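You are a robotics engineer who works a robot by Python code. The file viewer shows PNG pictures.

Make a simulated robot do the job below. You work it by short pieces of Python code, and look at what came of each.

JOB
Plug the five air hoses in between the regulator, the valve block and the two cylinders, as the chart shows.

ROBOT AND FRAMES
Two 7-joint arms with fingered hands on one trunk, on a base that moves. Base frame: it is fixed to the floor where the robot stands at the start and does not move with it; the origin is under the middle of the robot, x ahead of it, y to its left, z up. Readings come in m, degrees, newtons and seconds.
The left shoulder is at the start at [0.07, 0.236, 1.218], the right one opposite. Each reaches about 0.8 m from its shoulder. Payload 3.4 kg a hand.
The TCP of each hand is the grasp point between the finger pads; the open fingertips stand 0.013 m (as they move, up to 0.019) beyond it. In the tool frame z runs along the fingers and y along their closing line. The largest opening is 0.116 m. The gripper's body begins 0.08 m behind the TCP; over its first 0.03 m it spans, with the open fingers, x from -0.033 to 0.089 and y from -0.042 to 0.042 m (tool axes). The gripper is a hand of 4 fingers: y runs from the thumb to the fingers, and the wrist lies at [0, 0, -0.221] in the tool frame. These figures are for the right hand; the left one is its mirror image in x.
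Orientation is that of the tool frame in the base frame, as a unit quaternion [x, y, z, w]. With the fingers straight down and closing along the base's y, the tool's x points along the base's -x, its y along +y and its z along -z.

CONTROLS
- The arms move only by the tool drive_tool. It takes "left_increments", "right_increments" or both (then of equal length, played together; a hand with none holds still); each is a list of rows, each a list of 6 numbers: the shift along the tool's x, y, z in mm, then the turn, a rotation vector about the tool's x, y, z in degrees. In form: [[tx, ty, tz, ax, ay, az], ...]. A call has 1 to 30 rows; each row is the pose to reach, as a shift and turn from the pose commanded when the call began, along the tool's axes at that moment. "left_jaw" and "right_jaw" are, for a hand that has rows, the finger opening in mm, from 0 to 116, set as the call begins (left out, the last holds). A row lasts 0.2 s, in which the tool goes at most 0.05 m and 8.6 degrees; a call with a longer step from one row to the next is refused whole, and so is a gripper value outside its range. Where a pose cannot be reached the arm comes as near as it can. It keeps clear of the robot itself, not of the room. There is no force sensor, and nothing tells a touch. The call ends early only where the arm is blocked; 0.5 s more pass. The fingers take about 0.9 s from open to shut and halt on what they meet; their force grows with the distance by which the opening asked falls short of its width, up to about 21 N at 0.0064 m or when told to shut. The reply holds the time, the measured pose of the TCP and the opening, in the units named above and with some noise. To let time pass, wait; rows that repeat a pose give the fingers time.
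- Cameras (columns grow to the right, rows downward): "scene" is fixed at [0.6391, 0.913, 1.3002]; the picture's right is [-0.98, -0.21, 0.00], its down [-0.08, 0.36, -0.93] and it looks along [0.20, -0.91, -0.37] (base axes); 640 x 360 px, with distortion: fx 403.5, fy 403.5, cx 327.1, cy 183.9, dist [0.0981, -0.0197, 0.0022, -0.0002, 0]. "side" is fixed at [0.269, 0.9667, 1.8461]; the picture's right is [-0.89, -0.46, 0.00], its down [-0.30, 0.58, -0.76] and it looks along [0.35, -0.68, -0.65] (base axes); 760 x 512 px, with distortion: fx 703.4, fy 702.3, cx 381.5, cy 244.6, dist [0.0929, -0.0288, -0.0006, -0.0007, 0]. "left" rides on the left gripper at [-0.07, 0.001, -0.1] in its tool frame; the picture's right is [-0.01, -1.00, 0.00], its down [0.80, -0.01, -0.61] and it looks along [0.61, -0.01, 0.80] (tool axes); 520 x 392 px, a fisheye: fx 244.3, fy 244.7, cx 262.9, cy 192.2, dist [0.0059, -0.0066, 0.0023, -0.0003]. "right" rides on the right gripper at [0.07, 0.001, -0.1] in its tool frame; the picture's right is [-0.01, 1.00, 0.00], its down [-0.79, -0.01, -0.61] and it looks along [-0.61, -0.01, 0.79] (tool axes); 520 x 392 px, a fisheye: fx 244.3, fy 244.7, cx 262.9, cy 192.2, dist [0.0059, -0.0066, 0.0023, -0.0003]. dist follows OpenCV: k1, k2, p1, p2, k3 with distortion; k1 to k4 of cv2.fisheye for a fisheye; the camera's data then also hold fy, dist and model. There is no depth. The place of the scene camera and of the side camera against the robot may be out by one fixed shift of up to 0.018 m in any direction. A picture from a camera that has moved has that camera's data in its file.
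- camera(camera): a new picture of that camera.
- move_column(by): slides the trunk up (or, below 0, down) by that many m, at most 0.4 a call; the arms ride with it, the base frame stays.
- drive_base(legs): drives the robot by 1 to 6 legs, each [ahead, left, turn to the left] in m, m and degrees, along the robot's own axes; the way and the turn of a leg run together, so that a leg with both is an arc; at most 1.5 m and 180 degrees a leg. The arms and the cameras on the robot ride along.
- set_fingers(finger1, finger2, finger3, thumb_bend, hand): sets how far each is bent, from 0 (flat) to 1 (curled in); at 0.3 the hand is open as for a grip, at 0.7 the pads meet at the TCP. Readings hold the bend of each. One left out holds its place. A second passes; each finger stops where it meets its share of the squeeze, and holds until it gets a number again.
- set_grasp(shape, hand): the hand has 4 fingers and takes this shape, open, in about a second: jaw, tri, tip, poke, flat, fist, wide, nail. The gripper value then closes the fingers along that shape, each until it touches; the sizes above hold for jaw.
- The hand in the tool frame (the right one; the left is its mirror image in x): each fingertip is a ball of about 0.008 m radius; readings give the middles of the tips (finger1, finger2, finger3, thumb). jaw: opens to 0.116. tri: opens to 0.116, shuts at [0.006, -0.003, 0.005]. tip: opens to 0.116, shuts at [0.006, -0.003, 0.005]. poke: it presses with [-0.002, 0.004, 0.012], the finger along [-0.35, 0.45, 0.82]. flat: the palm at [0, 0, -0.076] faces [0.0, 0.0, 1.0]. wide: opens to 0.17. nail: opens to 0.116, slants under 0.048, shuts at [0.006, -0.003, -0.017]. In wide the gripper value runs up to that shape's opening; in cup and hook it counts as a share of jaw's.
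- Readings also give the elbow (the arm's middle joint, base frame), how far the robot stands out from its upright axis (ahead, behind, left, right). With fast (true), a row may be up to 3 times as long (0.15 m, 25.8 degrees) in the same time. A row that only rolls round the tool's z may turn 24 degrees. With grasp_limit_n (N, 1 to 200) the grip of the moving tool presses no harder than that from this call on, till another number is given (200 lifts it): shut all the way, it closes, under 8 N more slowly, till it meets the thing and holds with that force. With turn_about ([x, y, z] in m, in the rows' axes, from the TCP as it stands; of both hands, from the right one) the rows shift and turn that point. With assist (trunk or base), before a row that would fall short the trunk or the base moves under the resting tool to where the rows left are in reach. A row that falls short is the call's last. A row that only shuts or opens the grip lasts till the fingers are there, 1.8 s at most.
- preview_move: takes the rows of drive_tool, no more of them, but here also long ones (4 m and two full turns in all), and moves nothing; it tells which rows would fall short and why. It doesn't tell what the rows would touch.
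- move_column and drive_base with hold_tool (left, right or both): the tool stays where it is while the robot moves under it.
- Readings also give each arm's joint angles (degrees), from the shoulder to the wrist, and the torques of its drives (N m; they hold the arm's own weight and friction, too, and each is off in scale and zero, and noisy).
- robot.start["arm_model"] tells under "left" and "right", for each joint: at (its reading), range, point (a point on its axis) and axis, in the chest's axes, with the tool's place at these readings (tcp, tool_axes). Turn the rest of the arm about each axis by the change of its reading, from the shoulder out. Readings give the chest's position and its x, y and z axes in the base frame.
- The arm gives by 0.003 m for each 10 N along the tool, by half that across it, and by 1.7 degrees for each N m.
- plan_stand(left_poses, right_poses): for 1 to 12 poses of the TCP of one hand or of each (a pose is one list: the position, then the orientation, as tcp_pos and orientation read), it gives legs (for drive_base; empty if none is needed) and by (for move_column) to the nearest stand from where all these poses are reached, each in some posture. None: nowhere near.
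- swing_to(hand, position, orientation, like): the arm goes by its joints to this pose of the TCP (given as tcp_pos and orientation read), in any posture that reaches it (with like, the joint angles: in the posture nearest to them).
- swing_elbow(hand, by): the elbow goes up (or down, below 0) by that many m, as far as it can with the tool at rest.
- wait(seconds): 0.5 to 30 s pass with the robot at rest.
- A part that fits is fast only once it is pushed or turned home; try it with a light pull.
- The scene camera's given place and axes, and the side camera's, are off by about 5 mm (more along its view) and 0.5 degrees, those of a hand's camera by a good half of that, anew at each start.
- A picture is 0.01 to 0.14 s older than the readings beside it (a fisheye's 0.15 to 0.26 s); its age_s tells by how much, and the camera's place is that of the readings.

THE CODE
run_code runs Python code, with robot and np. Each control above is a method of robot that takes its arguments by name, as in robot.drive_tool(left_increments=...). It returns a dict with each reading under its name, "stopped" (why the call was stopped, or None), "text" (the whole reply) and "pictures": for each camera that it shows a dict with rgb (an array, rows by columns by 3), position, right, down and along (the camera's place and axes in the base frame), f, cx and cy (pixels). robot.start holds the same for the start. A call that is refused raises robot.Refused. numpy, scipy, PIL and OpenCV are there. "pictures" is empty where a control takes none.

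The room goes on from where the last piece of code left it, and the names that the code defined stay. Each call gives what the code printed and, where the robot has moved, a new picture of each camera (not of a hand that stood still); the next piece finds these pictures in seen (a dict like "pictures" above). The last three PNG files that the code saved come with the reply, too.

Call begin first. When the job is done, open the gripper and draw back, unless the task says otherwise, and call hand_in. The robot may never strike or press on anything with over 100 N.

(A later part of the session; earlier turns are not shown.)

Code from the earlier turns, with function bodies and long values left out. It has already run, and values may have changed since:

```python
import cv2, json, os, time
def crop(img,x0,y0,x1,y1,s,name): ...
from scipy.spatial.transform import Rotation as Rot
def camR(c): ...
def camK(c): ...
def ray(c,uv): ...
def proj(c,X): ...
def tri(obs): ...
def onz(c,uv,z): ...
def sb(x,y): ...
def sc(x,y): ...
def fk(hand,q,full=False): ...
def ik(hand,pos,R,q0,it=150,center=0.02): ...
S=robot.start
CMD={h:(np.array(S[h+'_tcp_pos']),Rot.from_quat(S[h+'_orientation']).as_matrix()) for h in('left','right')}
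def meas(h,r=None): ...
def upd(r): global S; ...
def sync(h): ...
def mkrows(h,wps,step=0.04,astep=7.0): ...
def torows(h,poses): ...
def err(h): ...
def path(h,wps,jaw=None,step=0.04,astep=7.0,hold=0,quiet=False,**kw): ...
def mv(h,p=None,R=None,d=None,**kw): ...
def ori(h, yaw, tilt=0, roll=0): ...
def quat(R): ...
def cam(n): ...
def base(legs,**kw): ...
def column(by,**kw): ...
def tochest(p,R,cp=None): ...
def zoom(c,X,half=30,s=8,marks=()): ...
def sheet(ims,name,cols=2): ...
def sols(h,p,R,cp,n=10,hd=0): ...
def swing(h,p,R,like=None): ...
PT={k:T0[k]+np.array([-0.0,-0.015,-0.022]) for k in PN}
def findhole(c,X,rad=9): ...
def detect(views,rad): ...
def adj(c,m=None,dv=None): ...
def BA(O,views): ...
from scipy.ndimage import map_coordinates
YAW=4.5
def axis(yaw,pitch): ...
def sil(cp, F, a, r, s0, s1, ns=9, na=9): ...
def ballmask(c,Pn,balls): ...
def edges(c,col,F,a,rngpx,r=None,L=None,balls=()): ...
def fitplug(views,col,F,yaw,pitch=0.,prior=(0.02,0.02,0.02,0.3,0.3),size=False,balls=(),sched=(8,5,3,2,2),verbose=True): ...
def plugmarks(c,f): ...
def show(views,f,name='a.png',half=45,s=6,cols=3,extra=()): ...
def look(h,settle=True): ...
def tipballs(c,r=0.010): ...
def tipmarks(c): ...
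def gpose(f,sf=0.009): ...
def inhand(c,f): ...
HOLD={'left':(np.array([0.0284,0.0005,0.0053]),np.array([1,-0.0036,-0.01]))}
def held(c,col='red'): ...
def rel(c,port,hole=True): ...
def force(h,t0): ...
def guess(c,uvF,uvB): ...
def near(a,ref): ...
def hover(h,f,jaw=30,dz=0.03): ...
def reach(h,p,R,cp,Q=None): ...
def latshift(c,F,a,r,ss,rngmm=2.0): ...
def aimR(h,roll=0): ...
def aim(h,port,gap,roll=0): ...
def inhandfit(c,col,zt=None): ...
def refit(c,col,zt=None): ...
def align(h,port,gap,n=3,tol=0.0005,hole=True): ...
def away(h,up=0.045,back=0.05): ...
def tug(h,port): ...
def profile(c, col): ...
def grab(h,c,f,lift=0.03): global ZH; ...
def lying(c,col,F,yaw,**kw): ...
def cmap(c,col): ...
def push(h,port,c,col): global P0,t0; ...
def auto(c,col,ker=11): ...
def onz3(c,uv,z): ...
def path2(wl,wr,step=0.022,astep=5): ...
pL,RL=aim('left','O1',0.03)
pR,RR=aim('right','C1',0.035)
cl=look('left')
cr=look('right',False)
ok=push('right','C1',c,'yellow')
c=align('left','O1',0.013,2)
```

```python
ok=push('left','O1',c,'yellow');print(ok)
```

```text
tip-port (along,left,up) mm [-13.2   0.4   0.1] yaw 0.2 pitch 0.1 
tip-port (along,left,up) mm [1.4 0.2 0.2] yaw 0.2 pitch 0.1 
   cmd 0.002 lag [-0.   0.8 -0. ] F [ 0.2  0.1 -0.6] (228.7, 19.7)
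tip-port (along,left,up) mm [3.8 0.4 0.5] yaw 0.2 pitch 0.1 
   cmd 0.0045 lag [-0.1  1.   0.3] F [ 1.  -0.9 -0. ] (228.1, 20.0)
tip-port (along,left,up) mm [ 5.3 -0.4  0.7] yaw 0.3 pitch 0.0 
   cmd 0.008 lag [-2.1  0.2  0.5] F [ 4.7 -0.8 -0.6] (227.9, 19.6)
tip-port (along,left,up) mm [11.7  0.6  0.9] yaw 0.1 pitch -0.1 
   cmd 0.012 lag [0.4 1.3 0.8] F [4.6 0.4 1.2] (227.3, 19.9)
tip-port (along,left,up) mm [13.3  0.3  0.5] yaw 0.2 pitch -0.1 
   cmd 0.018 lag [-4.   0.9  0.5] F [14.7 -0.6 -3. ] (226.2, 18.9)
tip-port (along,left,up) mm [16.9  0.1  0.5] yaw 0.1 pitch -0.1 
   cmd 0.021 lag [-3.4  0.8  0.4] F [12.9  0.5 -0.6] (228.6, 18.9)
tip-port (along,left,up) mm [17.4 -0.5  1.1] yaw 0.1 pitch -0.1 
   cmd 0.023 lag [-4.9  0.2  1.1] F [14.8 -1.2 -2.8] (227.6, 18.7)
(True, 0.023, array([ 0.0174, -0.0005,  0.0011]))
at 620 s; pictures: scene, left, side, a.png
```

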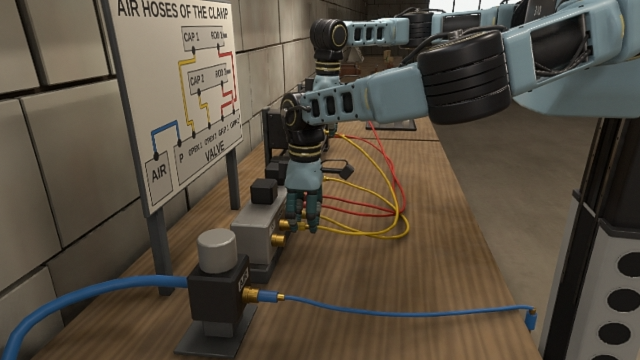

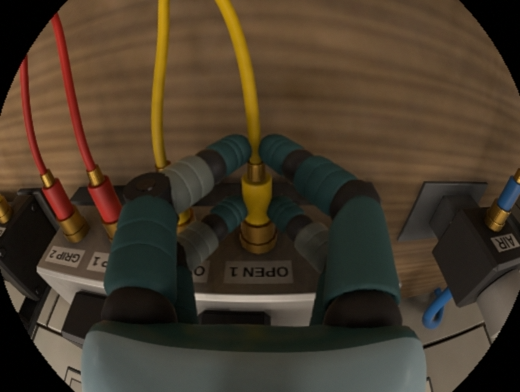

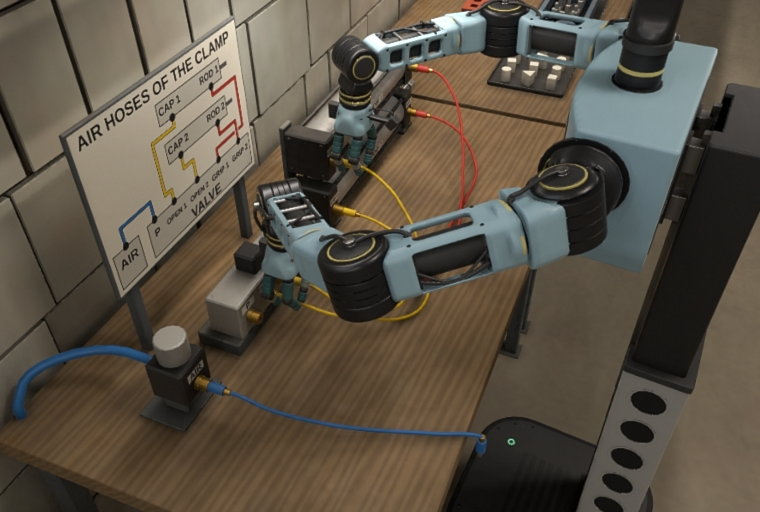

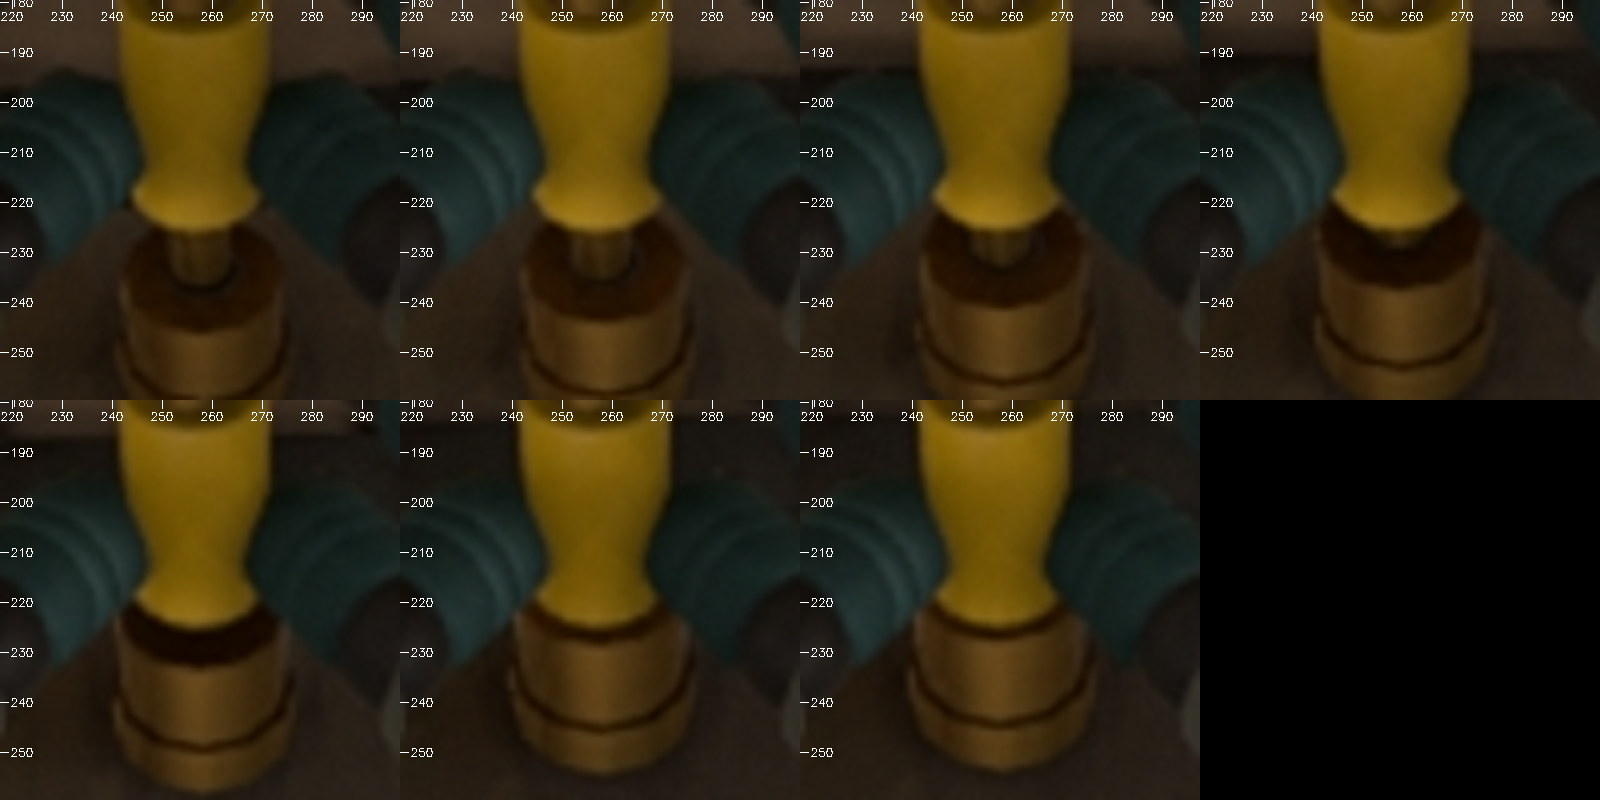

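```python
tug('left','O1');away('left');away('right')
mv('right',[0.68,-0.28,1.16],ori('right',YAW),quiet=True)
mv('left',[0.68,0.26,1.08],ori('left',YAW),quiet=True)
base([[-0.10,0.16,0]])
mv('left',[0.53,0.40,0.96],ori('left',YAW),jaw=24)
c=look('left');sheet([cv2.resize(c['rgb'],None,fx=2,fy=2,interpolation=cv2.INTER_CUBIC)],'a.png',1)
```

```text
tip-port (along,left,up) mm [16.6  0.2  1.3] yaw 0.2 pitch 0.1 
   cmd 0 lag [-1.1  0.9  1.1] F [ 3.2 -0.3 -0.5]
tip-port (along,left,up) mm [16.4  0.   1.4] yaw 0.1 pitch 0.4 
   cmd -0.004 lag [2.7 0.7 1. ] F [-8.8  1.4  0.1]
tip-port (along,left,up) mm [16.9  0.5  0.5] yaw 0.2 pitch 0.2 
   cmd -0.0005 lag [-0.3  1.2  0.3] F [ 2.5 -1.3 -2. ]
base [0.2222, 0.1427, -0.2] [0.2214, 0.1468, 1.2837] [0.5803, 0.4218, 1.0811] [0.5786, -0.122, 1.1596]
left at [0.5318 0.3985 0.9586] err [ 1.8 -1.5 -1.4] [ 0.1  0.  -0. ] w 0.0243 q [70.8, 79.5, -94.0, 138.6, 70.1, -77.9, -24.2]
at 640 s; pictures: scene, right, left, side, b.png, a.png
```

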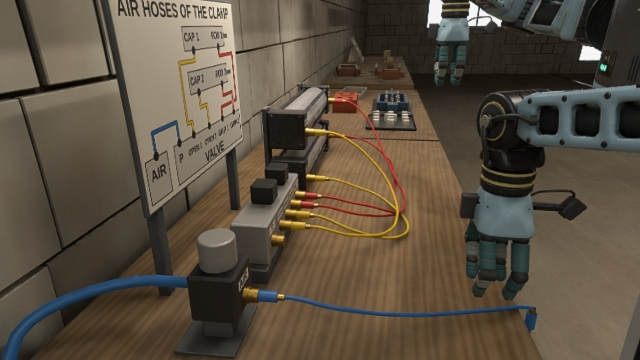

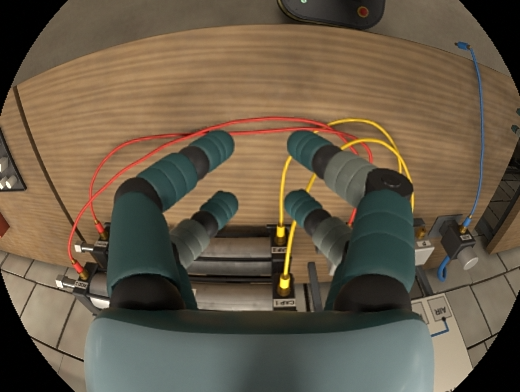

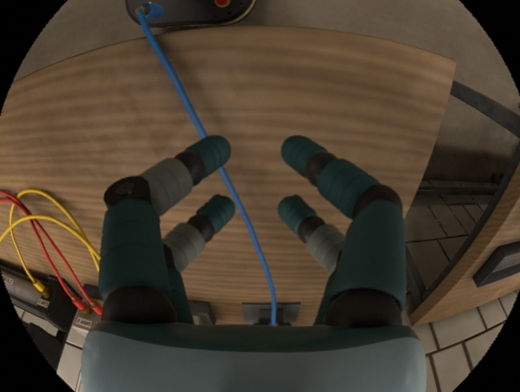

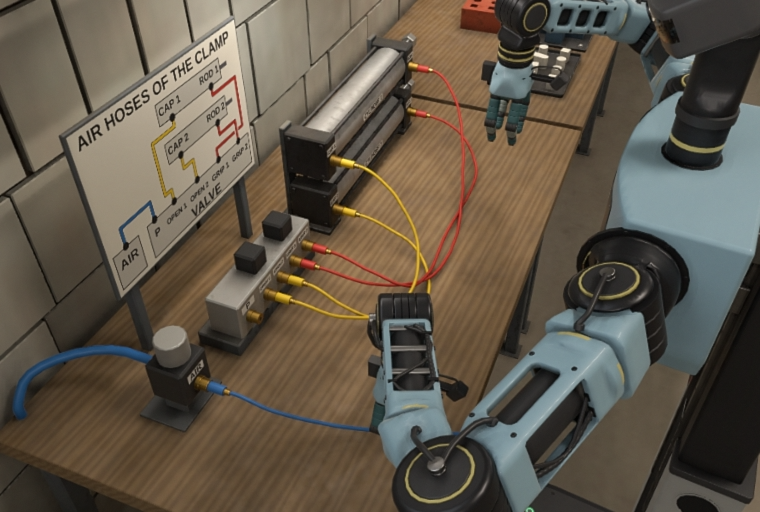

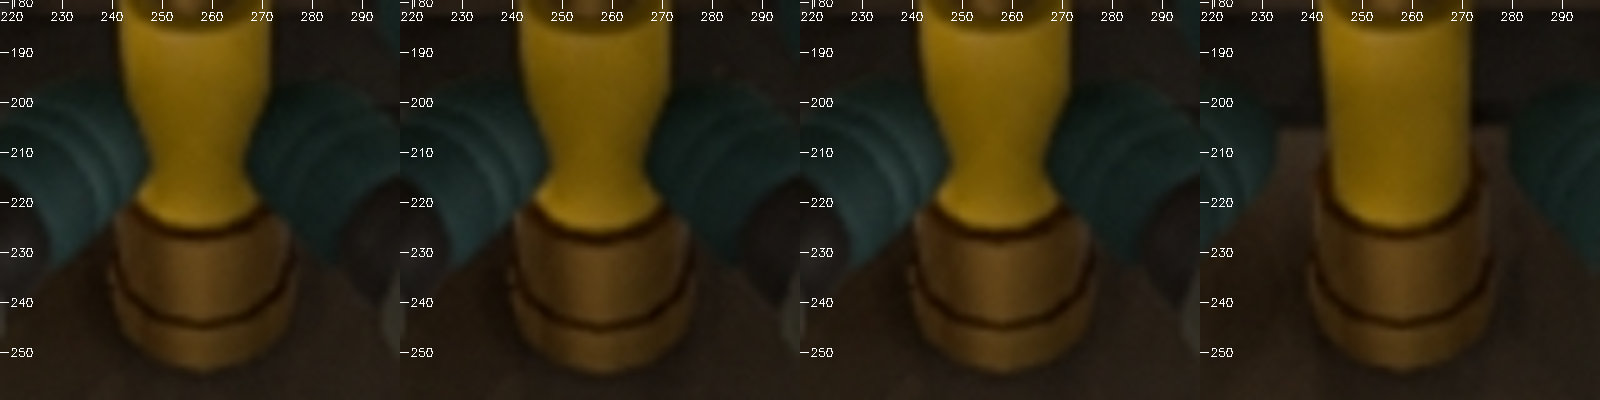

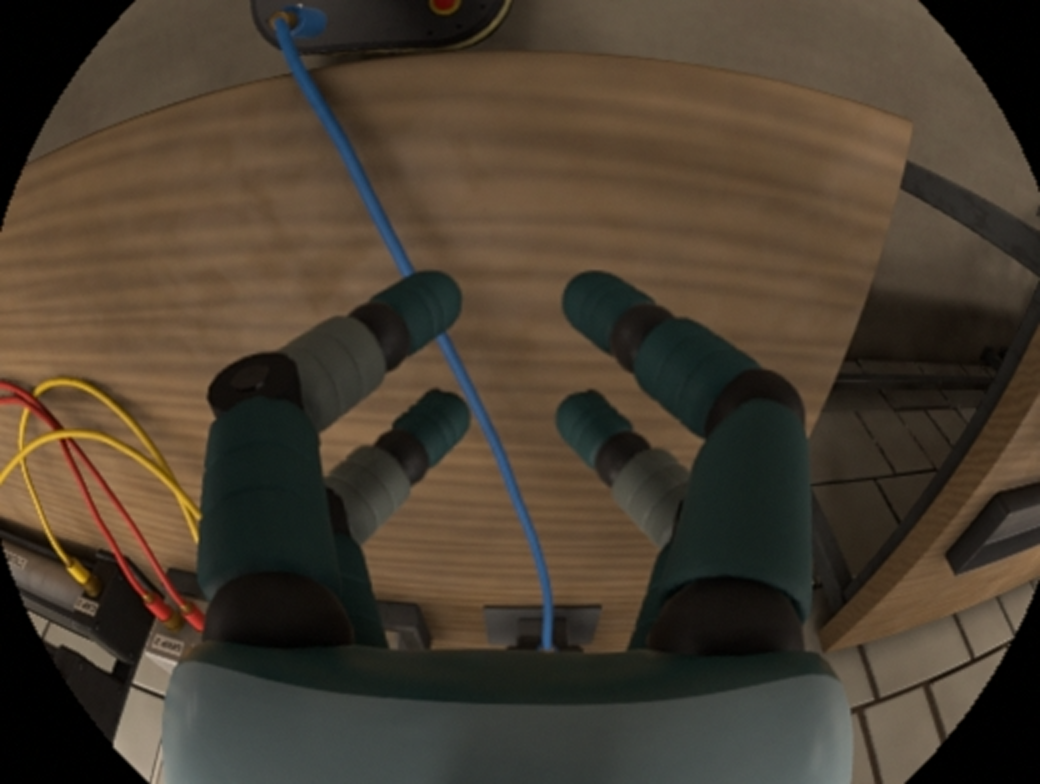

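```python
ca=c
mv('left',[0.53,0.29,0.96],ori('left',YAW),quiet=True);cb=look('left')
def curve3d(ca,cb,rows,x0,x1):
    mb=cv2.GaussianBlur((cmap(cb,'blue')>0.7).astype(np.float32),(0,0),2.5);out=[]
    for v in rows:
        w=cmap(ca,'blue')[v,x0:x1]>0.7
        if w.sum()<3:continue
        u=x0+np.nonzero(w)[0].mean();zs=np.arange(0.84,0.93,0.0005)
        X=np.array([onz(ca,(u,v),z) for z in zs]);uv=proj(cb,X);sc_=map_coordinates(mb,[uv[:,1],uv[:,0]],order=1)
        out.append(np.r_[X[np.argmax(sc_)],sc_.max()])
    return np.array(out)
HC=curve3d(ca,cb,[25,40,55,70,85,100,115,130,180,220,240,260,280],120,290);print(HC)
```

```text
[[0.4511 0.2963 0.8525 0.8625]
 [0.4652 0.3056 0.8565 0.8477]
 [0.4786 0.3145 0.86   0.8421]
 [0.4917 0.3228 0.8615 0.8358]
 [0.5046 0.3298 0.8625 0.8164]
 [0.5171 0.3362 0.865  0.7848]
 [0.5297 0.3429 0.867  0.7666]
 [0.5426 0.3499 0.8685 0.7531]
 [0.613  0.3696 0.84   0.    ]
 [0.6326 0.3946 0.88   0.4268]
 [0.7081 0.4067 0.84   0.    ]
 [0.7523 0.4215 0.84   0.    ]
 [0.8077 0.438  0.84   0.    ]]
at 642 s; pictures: scene, left, side
```

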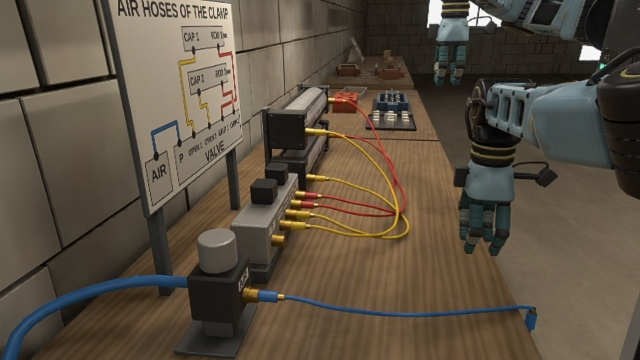

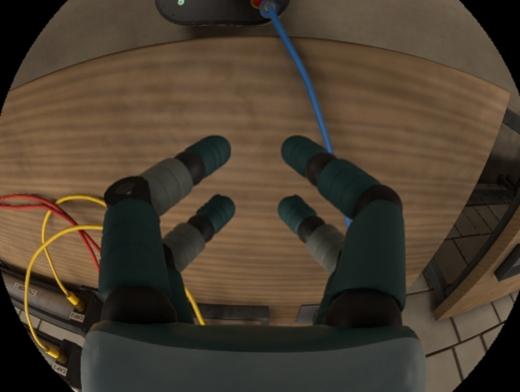

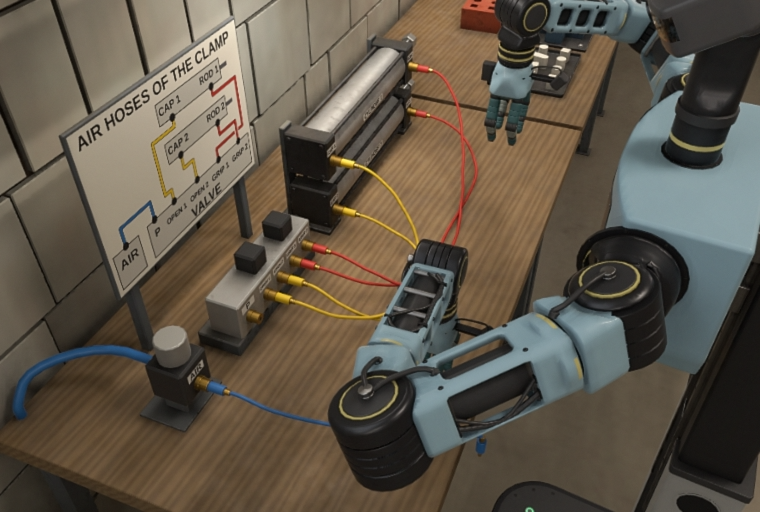

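```python
mv('left',[0.66,0.36,0.97],ori('left',17),jaw=100,quiet=True);ca=look('left')
mv('left',[0.645,0.44,0.97],ori('left',17),quiet=True);cb=look('left')
HC=curve3d(ca,cb,[20,40,60,80,100,120,140,160,180,200],240,420);print(HC)
sheet([ca['rgb'],cb['rgb']],'a.png',2)
```

```text
[[0.5714 0.3645 0.866  0.8366]
 [0.5863 0.3719 0.8685 0.8235]
 [0.6009 0.3794 0.8705 0.8129]
 [0.6156 0.3867 0.873  0.8101]
 [0.6302 0.3941 0.876  0.8113]
 [0.6456 0.4009 0.8785 0.8067]
 [0.6618 0.4068 0.8815 0.7973]
 [0.6786 0.4135 0.8845 0.7758]
 [0.6953 0.4206 0.8895 0.7409]
 [0.7139 0.4273 0.894  0.7267]]
at 645 s; pictures: scene, left, side, a.png
```

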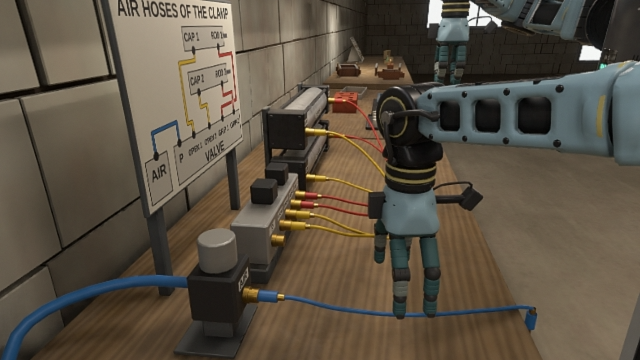

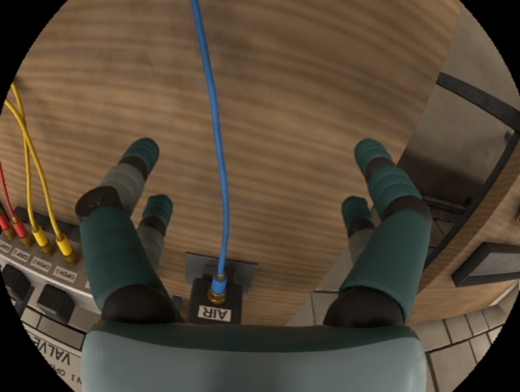

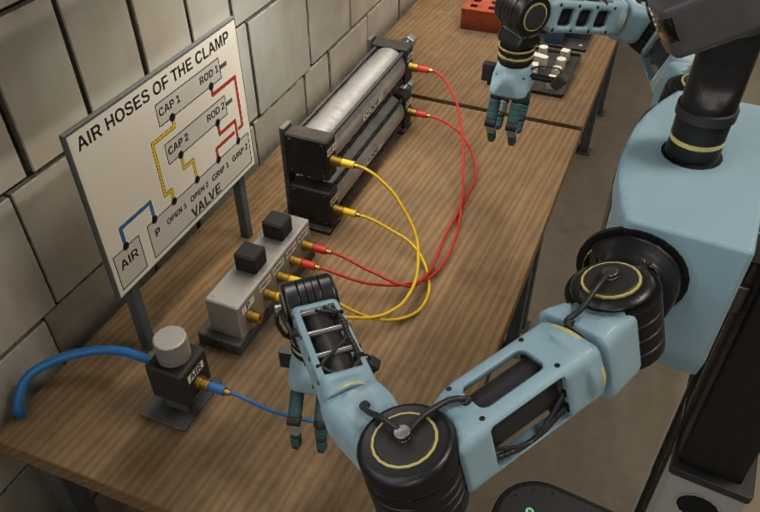

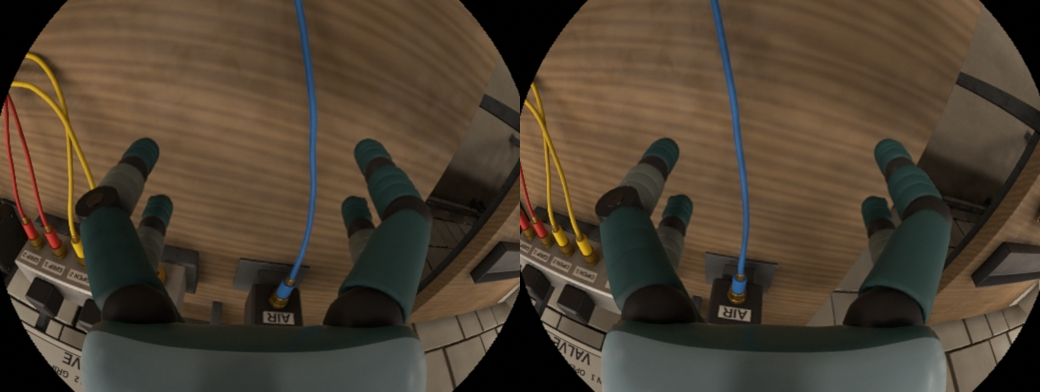

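```python
Hp=np.array([0.6302,0.3941,0.8762]);R=ori('left',25,10);t=Hp-0.005*R[:,2]
mv('left',t+[0,0,0.03],R,jaw=24,quiet=True)
mv('left',t,step=0.008,quiet=True);c=look('left');mv('left',d=t-c['tcp'][0],quiet=True);c0=look('left')
mv('left',jaw=0,hold=5,grasp_limit_n=12);c1=look('left');print(S['left_fingertips'])
sheet([zoom(k,(258,180),70,5,list(HC[:,:3])) for k in(c0,c1)],'a.png',2)
```

```text
left at [0.6293 0.3943 0.881 ] err [ 1.5 -0.1 -0.8] [ 0.1 -0.1  0.1] w 0.0 q [66.0, 61.8, -97.9, 117.0, 54.6, -69.6, -0.8]
[[-0.0191, 0.0104, 0.0058], [0.0193, 0.0092, 0.0062], [0.0187, -0.009, 0.0061], [-0.0179, -0.0073, 0.0057]]
at 652 s; pictures: scene, left, side, a.png
```

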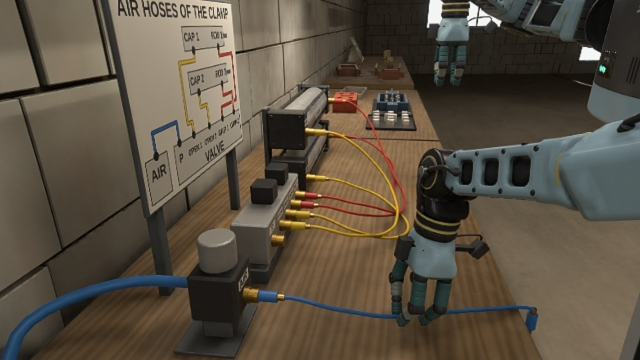

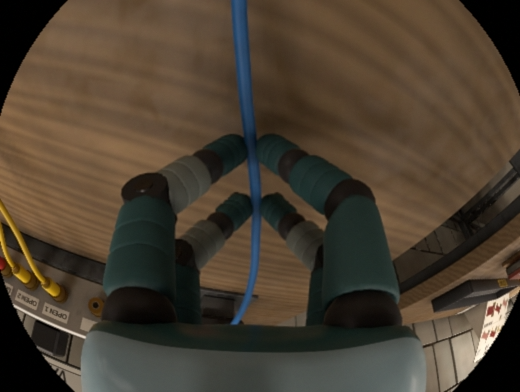

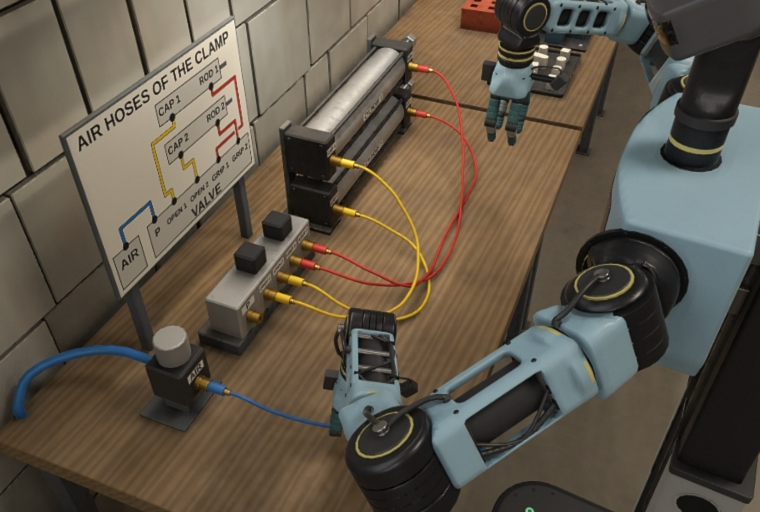

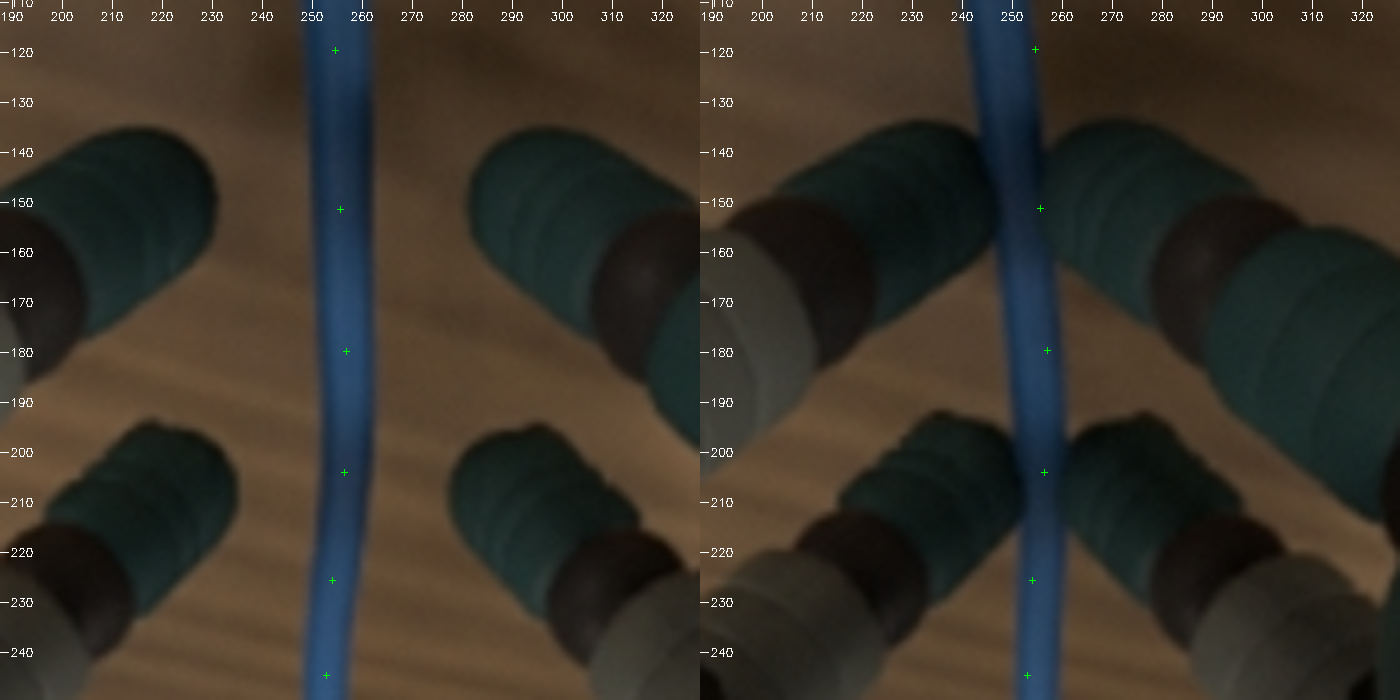

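```python
path('left',[([0.629,0.394,0.92],ori('left',25,-5)),([0.636,0.39,0.965],ori('left',26,-22))],step=0.008,astep=3)
```

```text
left at [0.6369 0.3892 0.9638] err [ 0.9 -0.8 -1.2] [-0.   0.1  0. ] w 0.0 q [72.8, 55.9, -86.7, 94.4, 99.3, -89.4, -26.8]
at 655 s; pictures: scene, left, side
```

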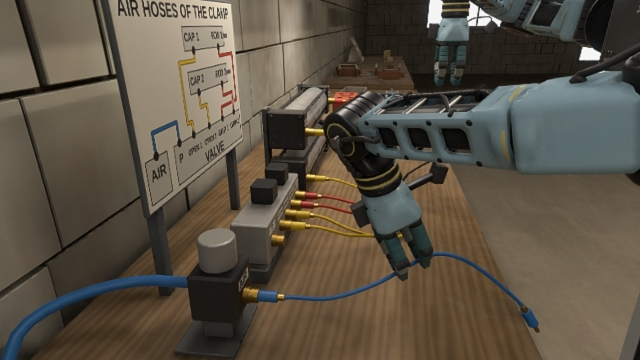

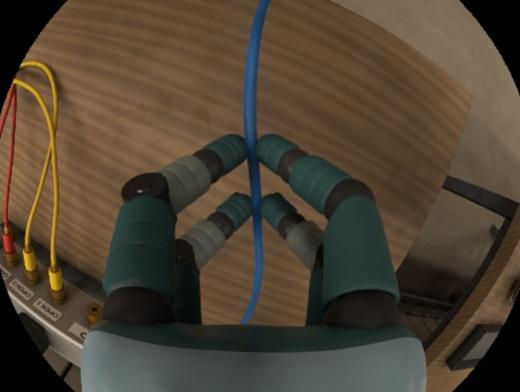

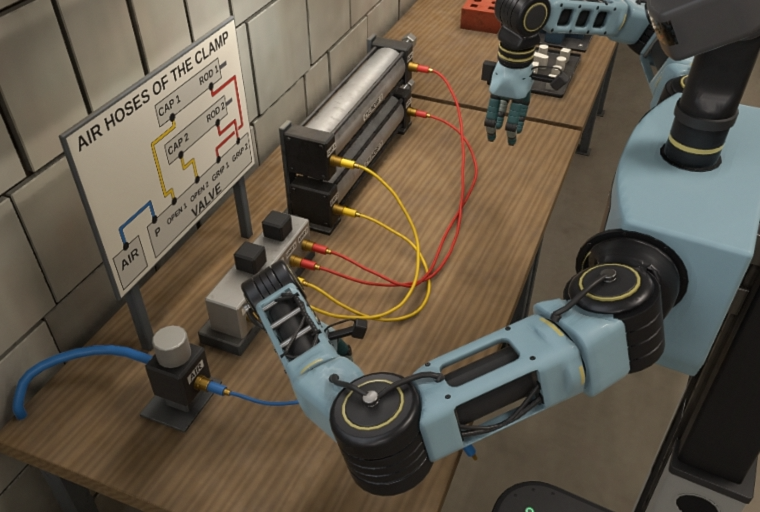

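```python
path('left',[([0.66,0.387,0.995],ori('left',30,-30)),([0.68,0.345,0.99],ori('left',62,-28))],step=0.008,astep=3)
mv('right',[0.55,0.02,1.10],ori('right',YAW),jaw=116,quiet=True)
```

```text
left at [0.6809 0.3438 0.9893] err [ 0.9 -1.2 -0.7] [ 0.2  0.3 -0.1] w 0.0 q [72.7, 54.0, -83.2, 89.4, 108.0, -80.2, 3.0]
at 661 s; pictures: scene, right, left, side
```

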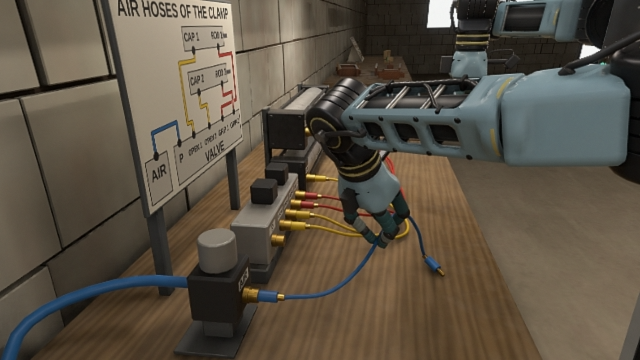

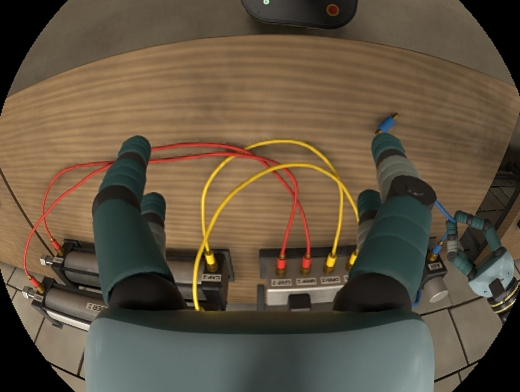

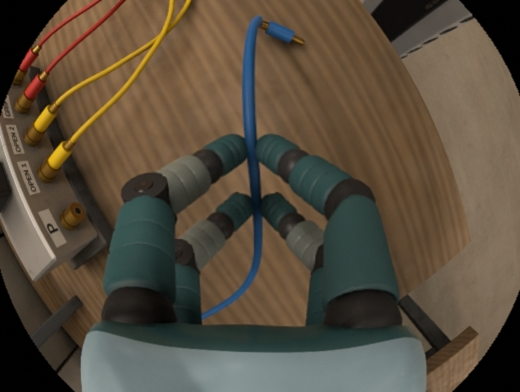

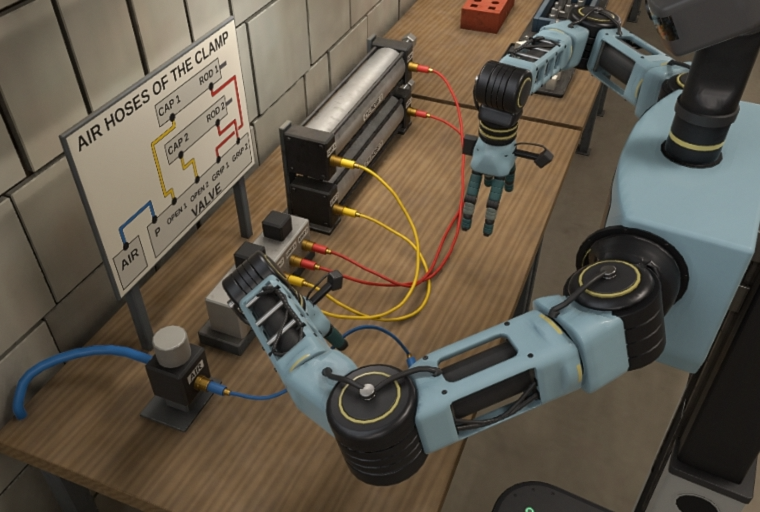

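```python
path('left',[([0.685,0.37,0.95],ori('left',58,-15)),([0.69,0.385,0.90],ori('left',55,-2)),([0.69,0.385,0.878],ori('left',55,6))],step=0.008,astep=3)
mv('right',[0.53,0.10,1.02],ori('right',YAW),jaw=116,quiet=True)
c=look('right');sheet([cv2.resize(c['rgb'],None,fx=2.5,fy=2.5,interpolation=cv2.INTER_CUBIC)],'a.png',1)
```

```text
left at [0.6901 0.3822 0.8797] err [ 0.1 -2.8  1.7] [-0.1 -0.   0.1] w 0.0 q [71.1, 49.0, -98.5, 97.0, 67.8, -71.0, 19.1]
at 667 s; pictures: scene, right, left, side, a.png
```

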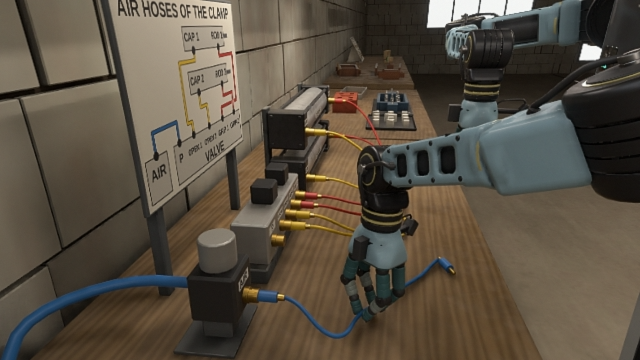

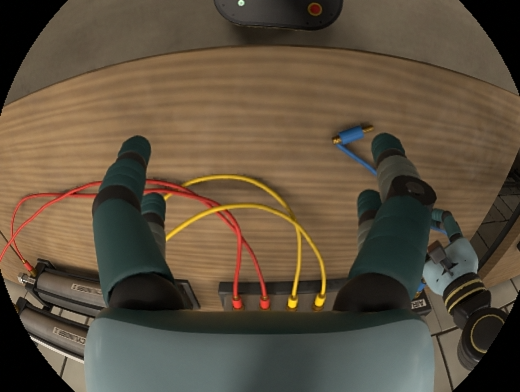

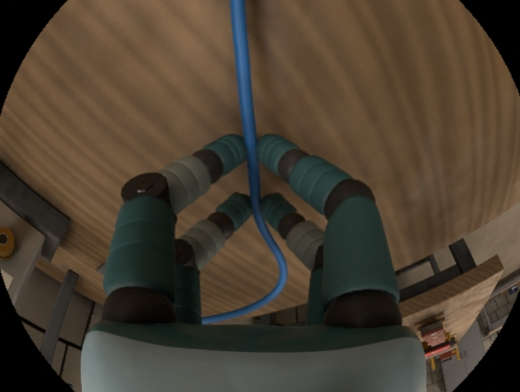

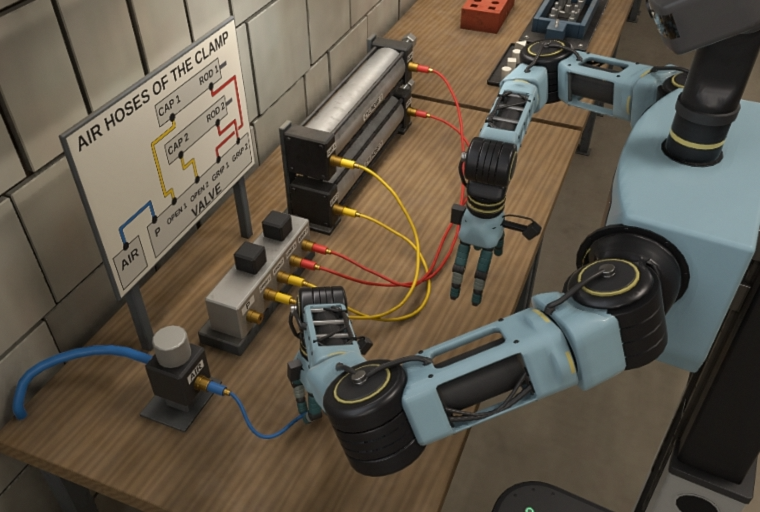

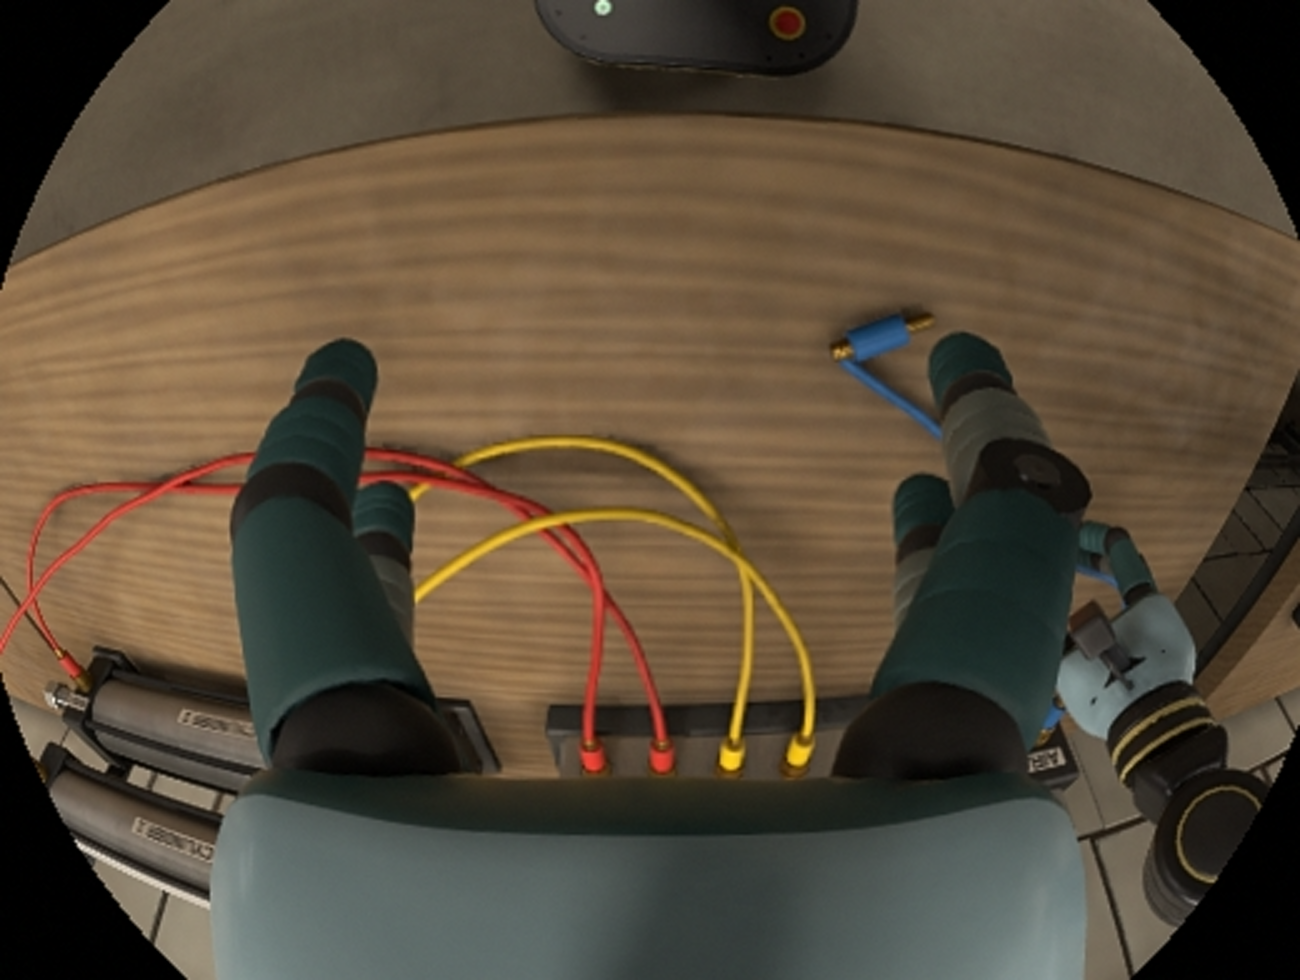

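```python
F,yw=guess(c,(906/2.5,328/2.5),(850/2.5,346/2.5));f=lying(c,'blue',F,yw)
mv('left',[0.68,0.372,0.876],step=0.006,quiet=True)
c=look('right');f=lying(c,'blue',f['F']+[-0.004,-0.012,0],f['yaw'],sched=(14,8,5,3,2))
g=f['F']+f['a']*(-0.007+0.019)
mv('right',[g[0],g[1]-0.02,0.96],ori('right',f['yaw']-180+20),jaw=24)
mv('right',[g[0],g[1],0.90],ori('right',f['yaw']-180),step=0.02)
c=look('right');f=lying(c,'blue',f['F'],f['yaw'])
sheet([zoom(c,(260,170),80,6,plugmarks(c,f))],'a.png',1)
```

```text
blue F [0.5611 0.2238 0.8588] yaw 118.4 pitch 0.0 r,L  n [29] rms 0.30 sd [0.3 0.2 0. ] [1. 0.]
blue F [0.5445 0.2151 0.8588] yaw 118.3 pitch 0.0 r,L  n [29] rms 0.33 sd [0.3 0.2 0. ] [1. 0.]
right at [0.5399 0.2062 0.9612] err [1.1 0.6 1.2] [ 0.2 -0.1  0. ] w 0.0245 q [70.8, 7.9, -93.4, 104.9, 69.8, -88.9, 49.5]
right at [0.5394 0.2257 0.9007] err [0.6 0.1 0.7] [ 0.3 -0.  -0. ] w 0.0242 q [64.2, 3.2, -97.3, 95.1, 63.2, -84.1, 66.8]
blue F [0.5454 0.2154 0.8588] yaw 118.4 pitch 0.0 r,L  n [26] rms 0.25 sd [0.1 0.2 0. ] [0.5 0. ]
at 673 s; pictures: scene, right, left, side, a.png
```

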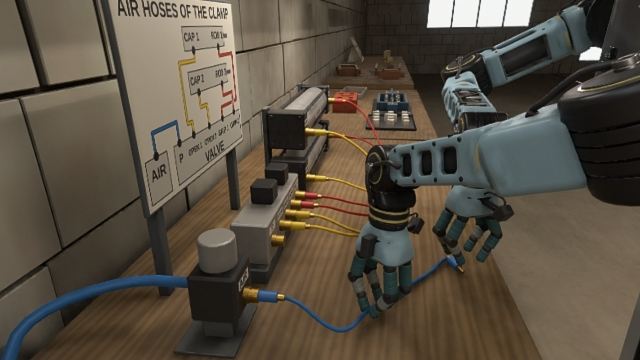

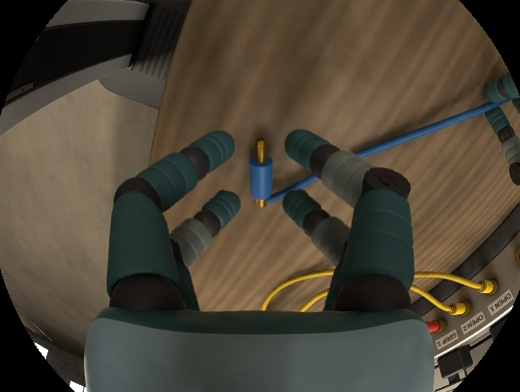

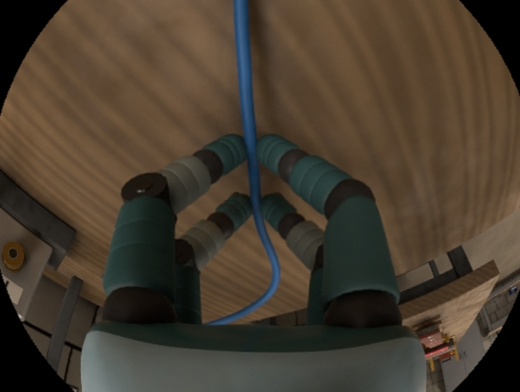

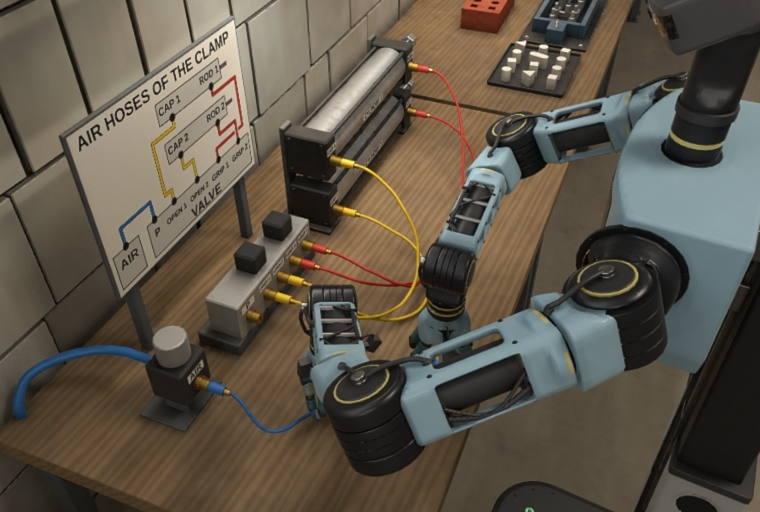

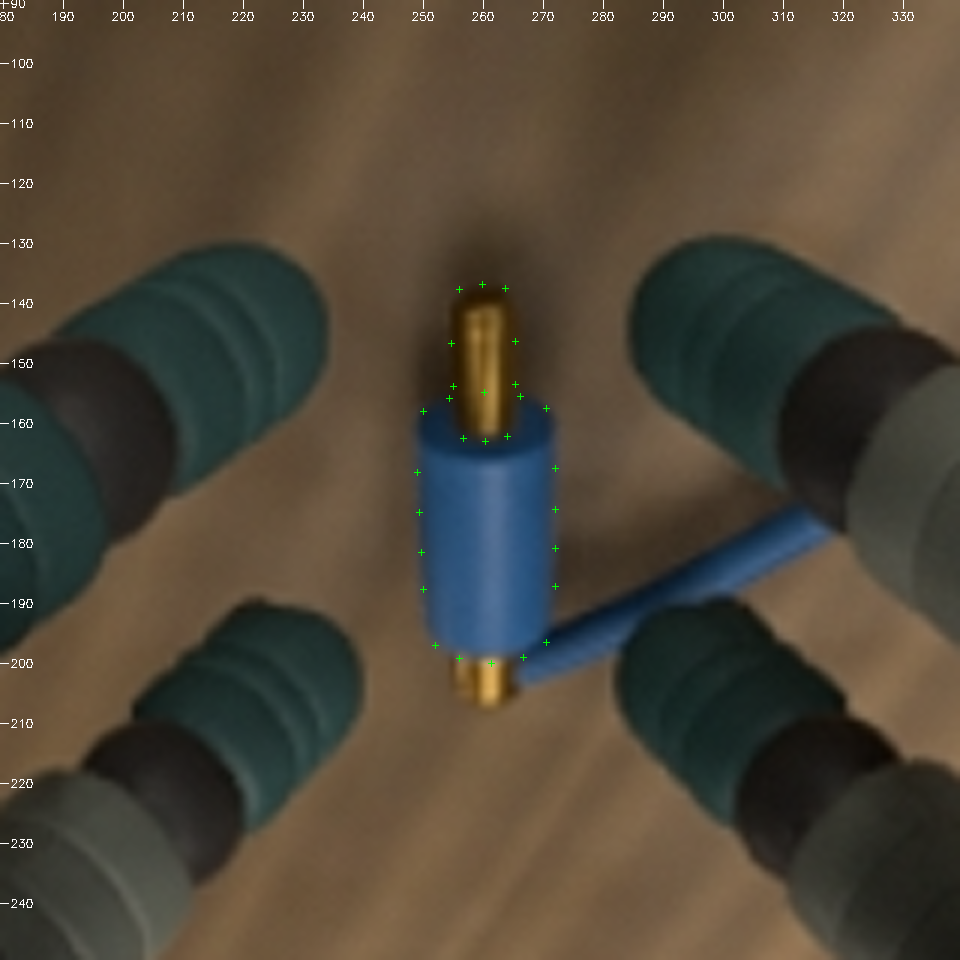

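```python
g=f['F']+f['a']*0.012;t=CMD['right'][0]+g-c['tcp'][0];t[2]=0.8645
mv('right',t,step=0.008,quiet=True)
mv('right',jaw=0,hold=4,grasp_limit_n=8,quiet=True);c1=look('right',False)
J=f['F']-f['a']*0.038;J[2]=t[2];wps=[]
for d in np.arange(10,121,10):
    Q=Rot.from_euler('z',d,degrees=True).as_matrix();wps.append((J+Q@(t-J)+[0,0,0.001],Q@CMD['right'][1]))
path('right',wps,astep=5);c2=look('right')
mv('right',jaw=28,hold=4,quiet=True);mv('right',d=[0,0,0.045],step=0.012,quiet=True);c3=look('right')
sheet([zoom(k,(260,190),90,3) for k in(c1,c2,c3)],'a.png',3)
```

```text
right at [0.5394 0.1393 0.8651] err [ 1.6  0.5 -0.4] [ 0.   0.2 -0.1] w 0.0044 q [78.9, 14.4, -117.1, 106.7, 69.4, -65.5, -48.7]
at 686 s; pictures: scene, right, side, a.png
```

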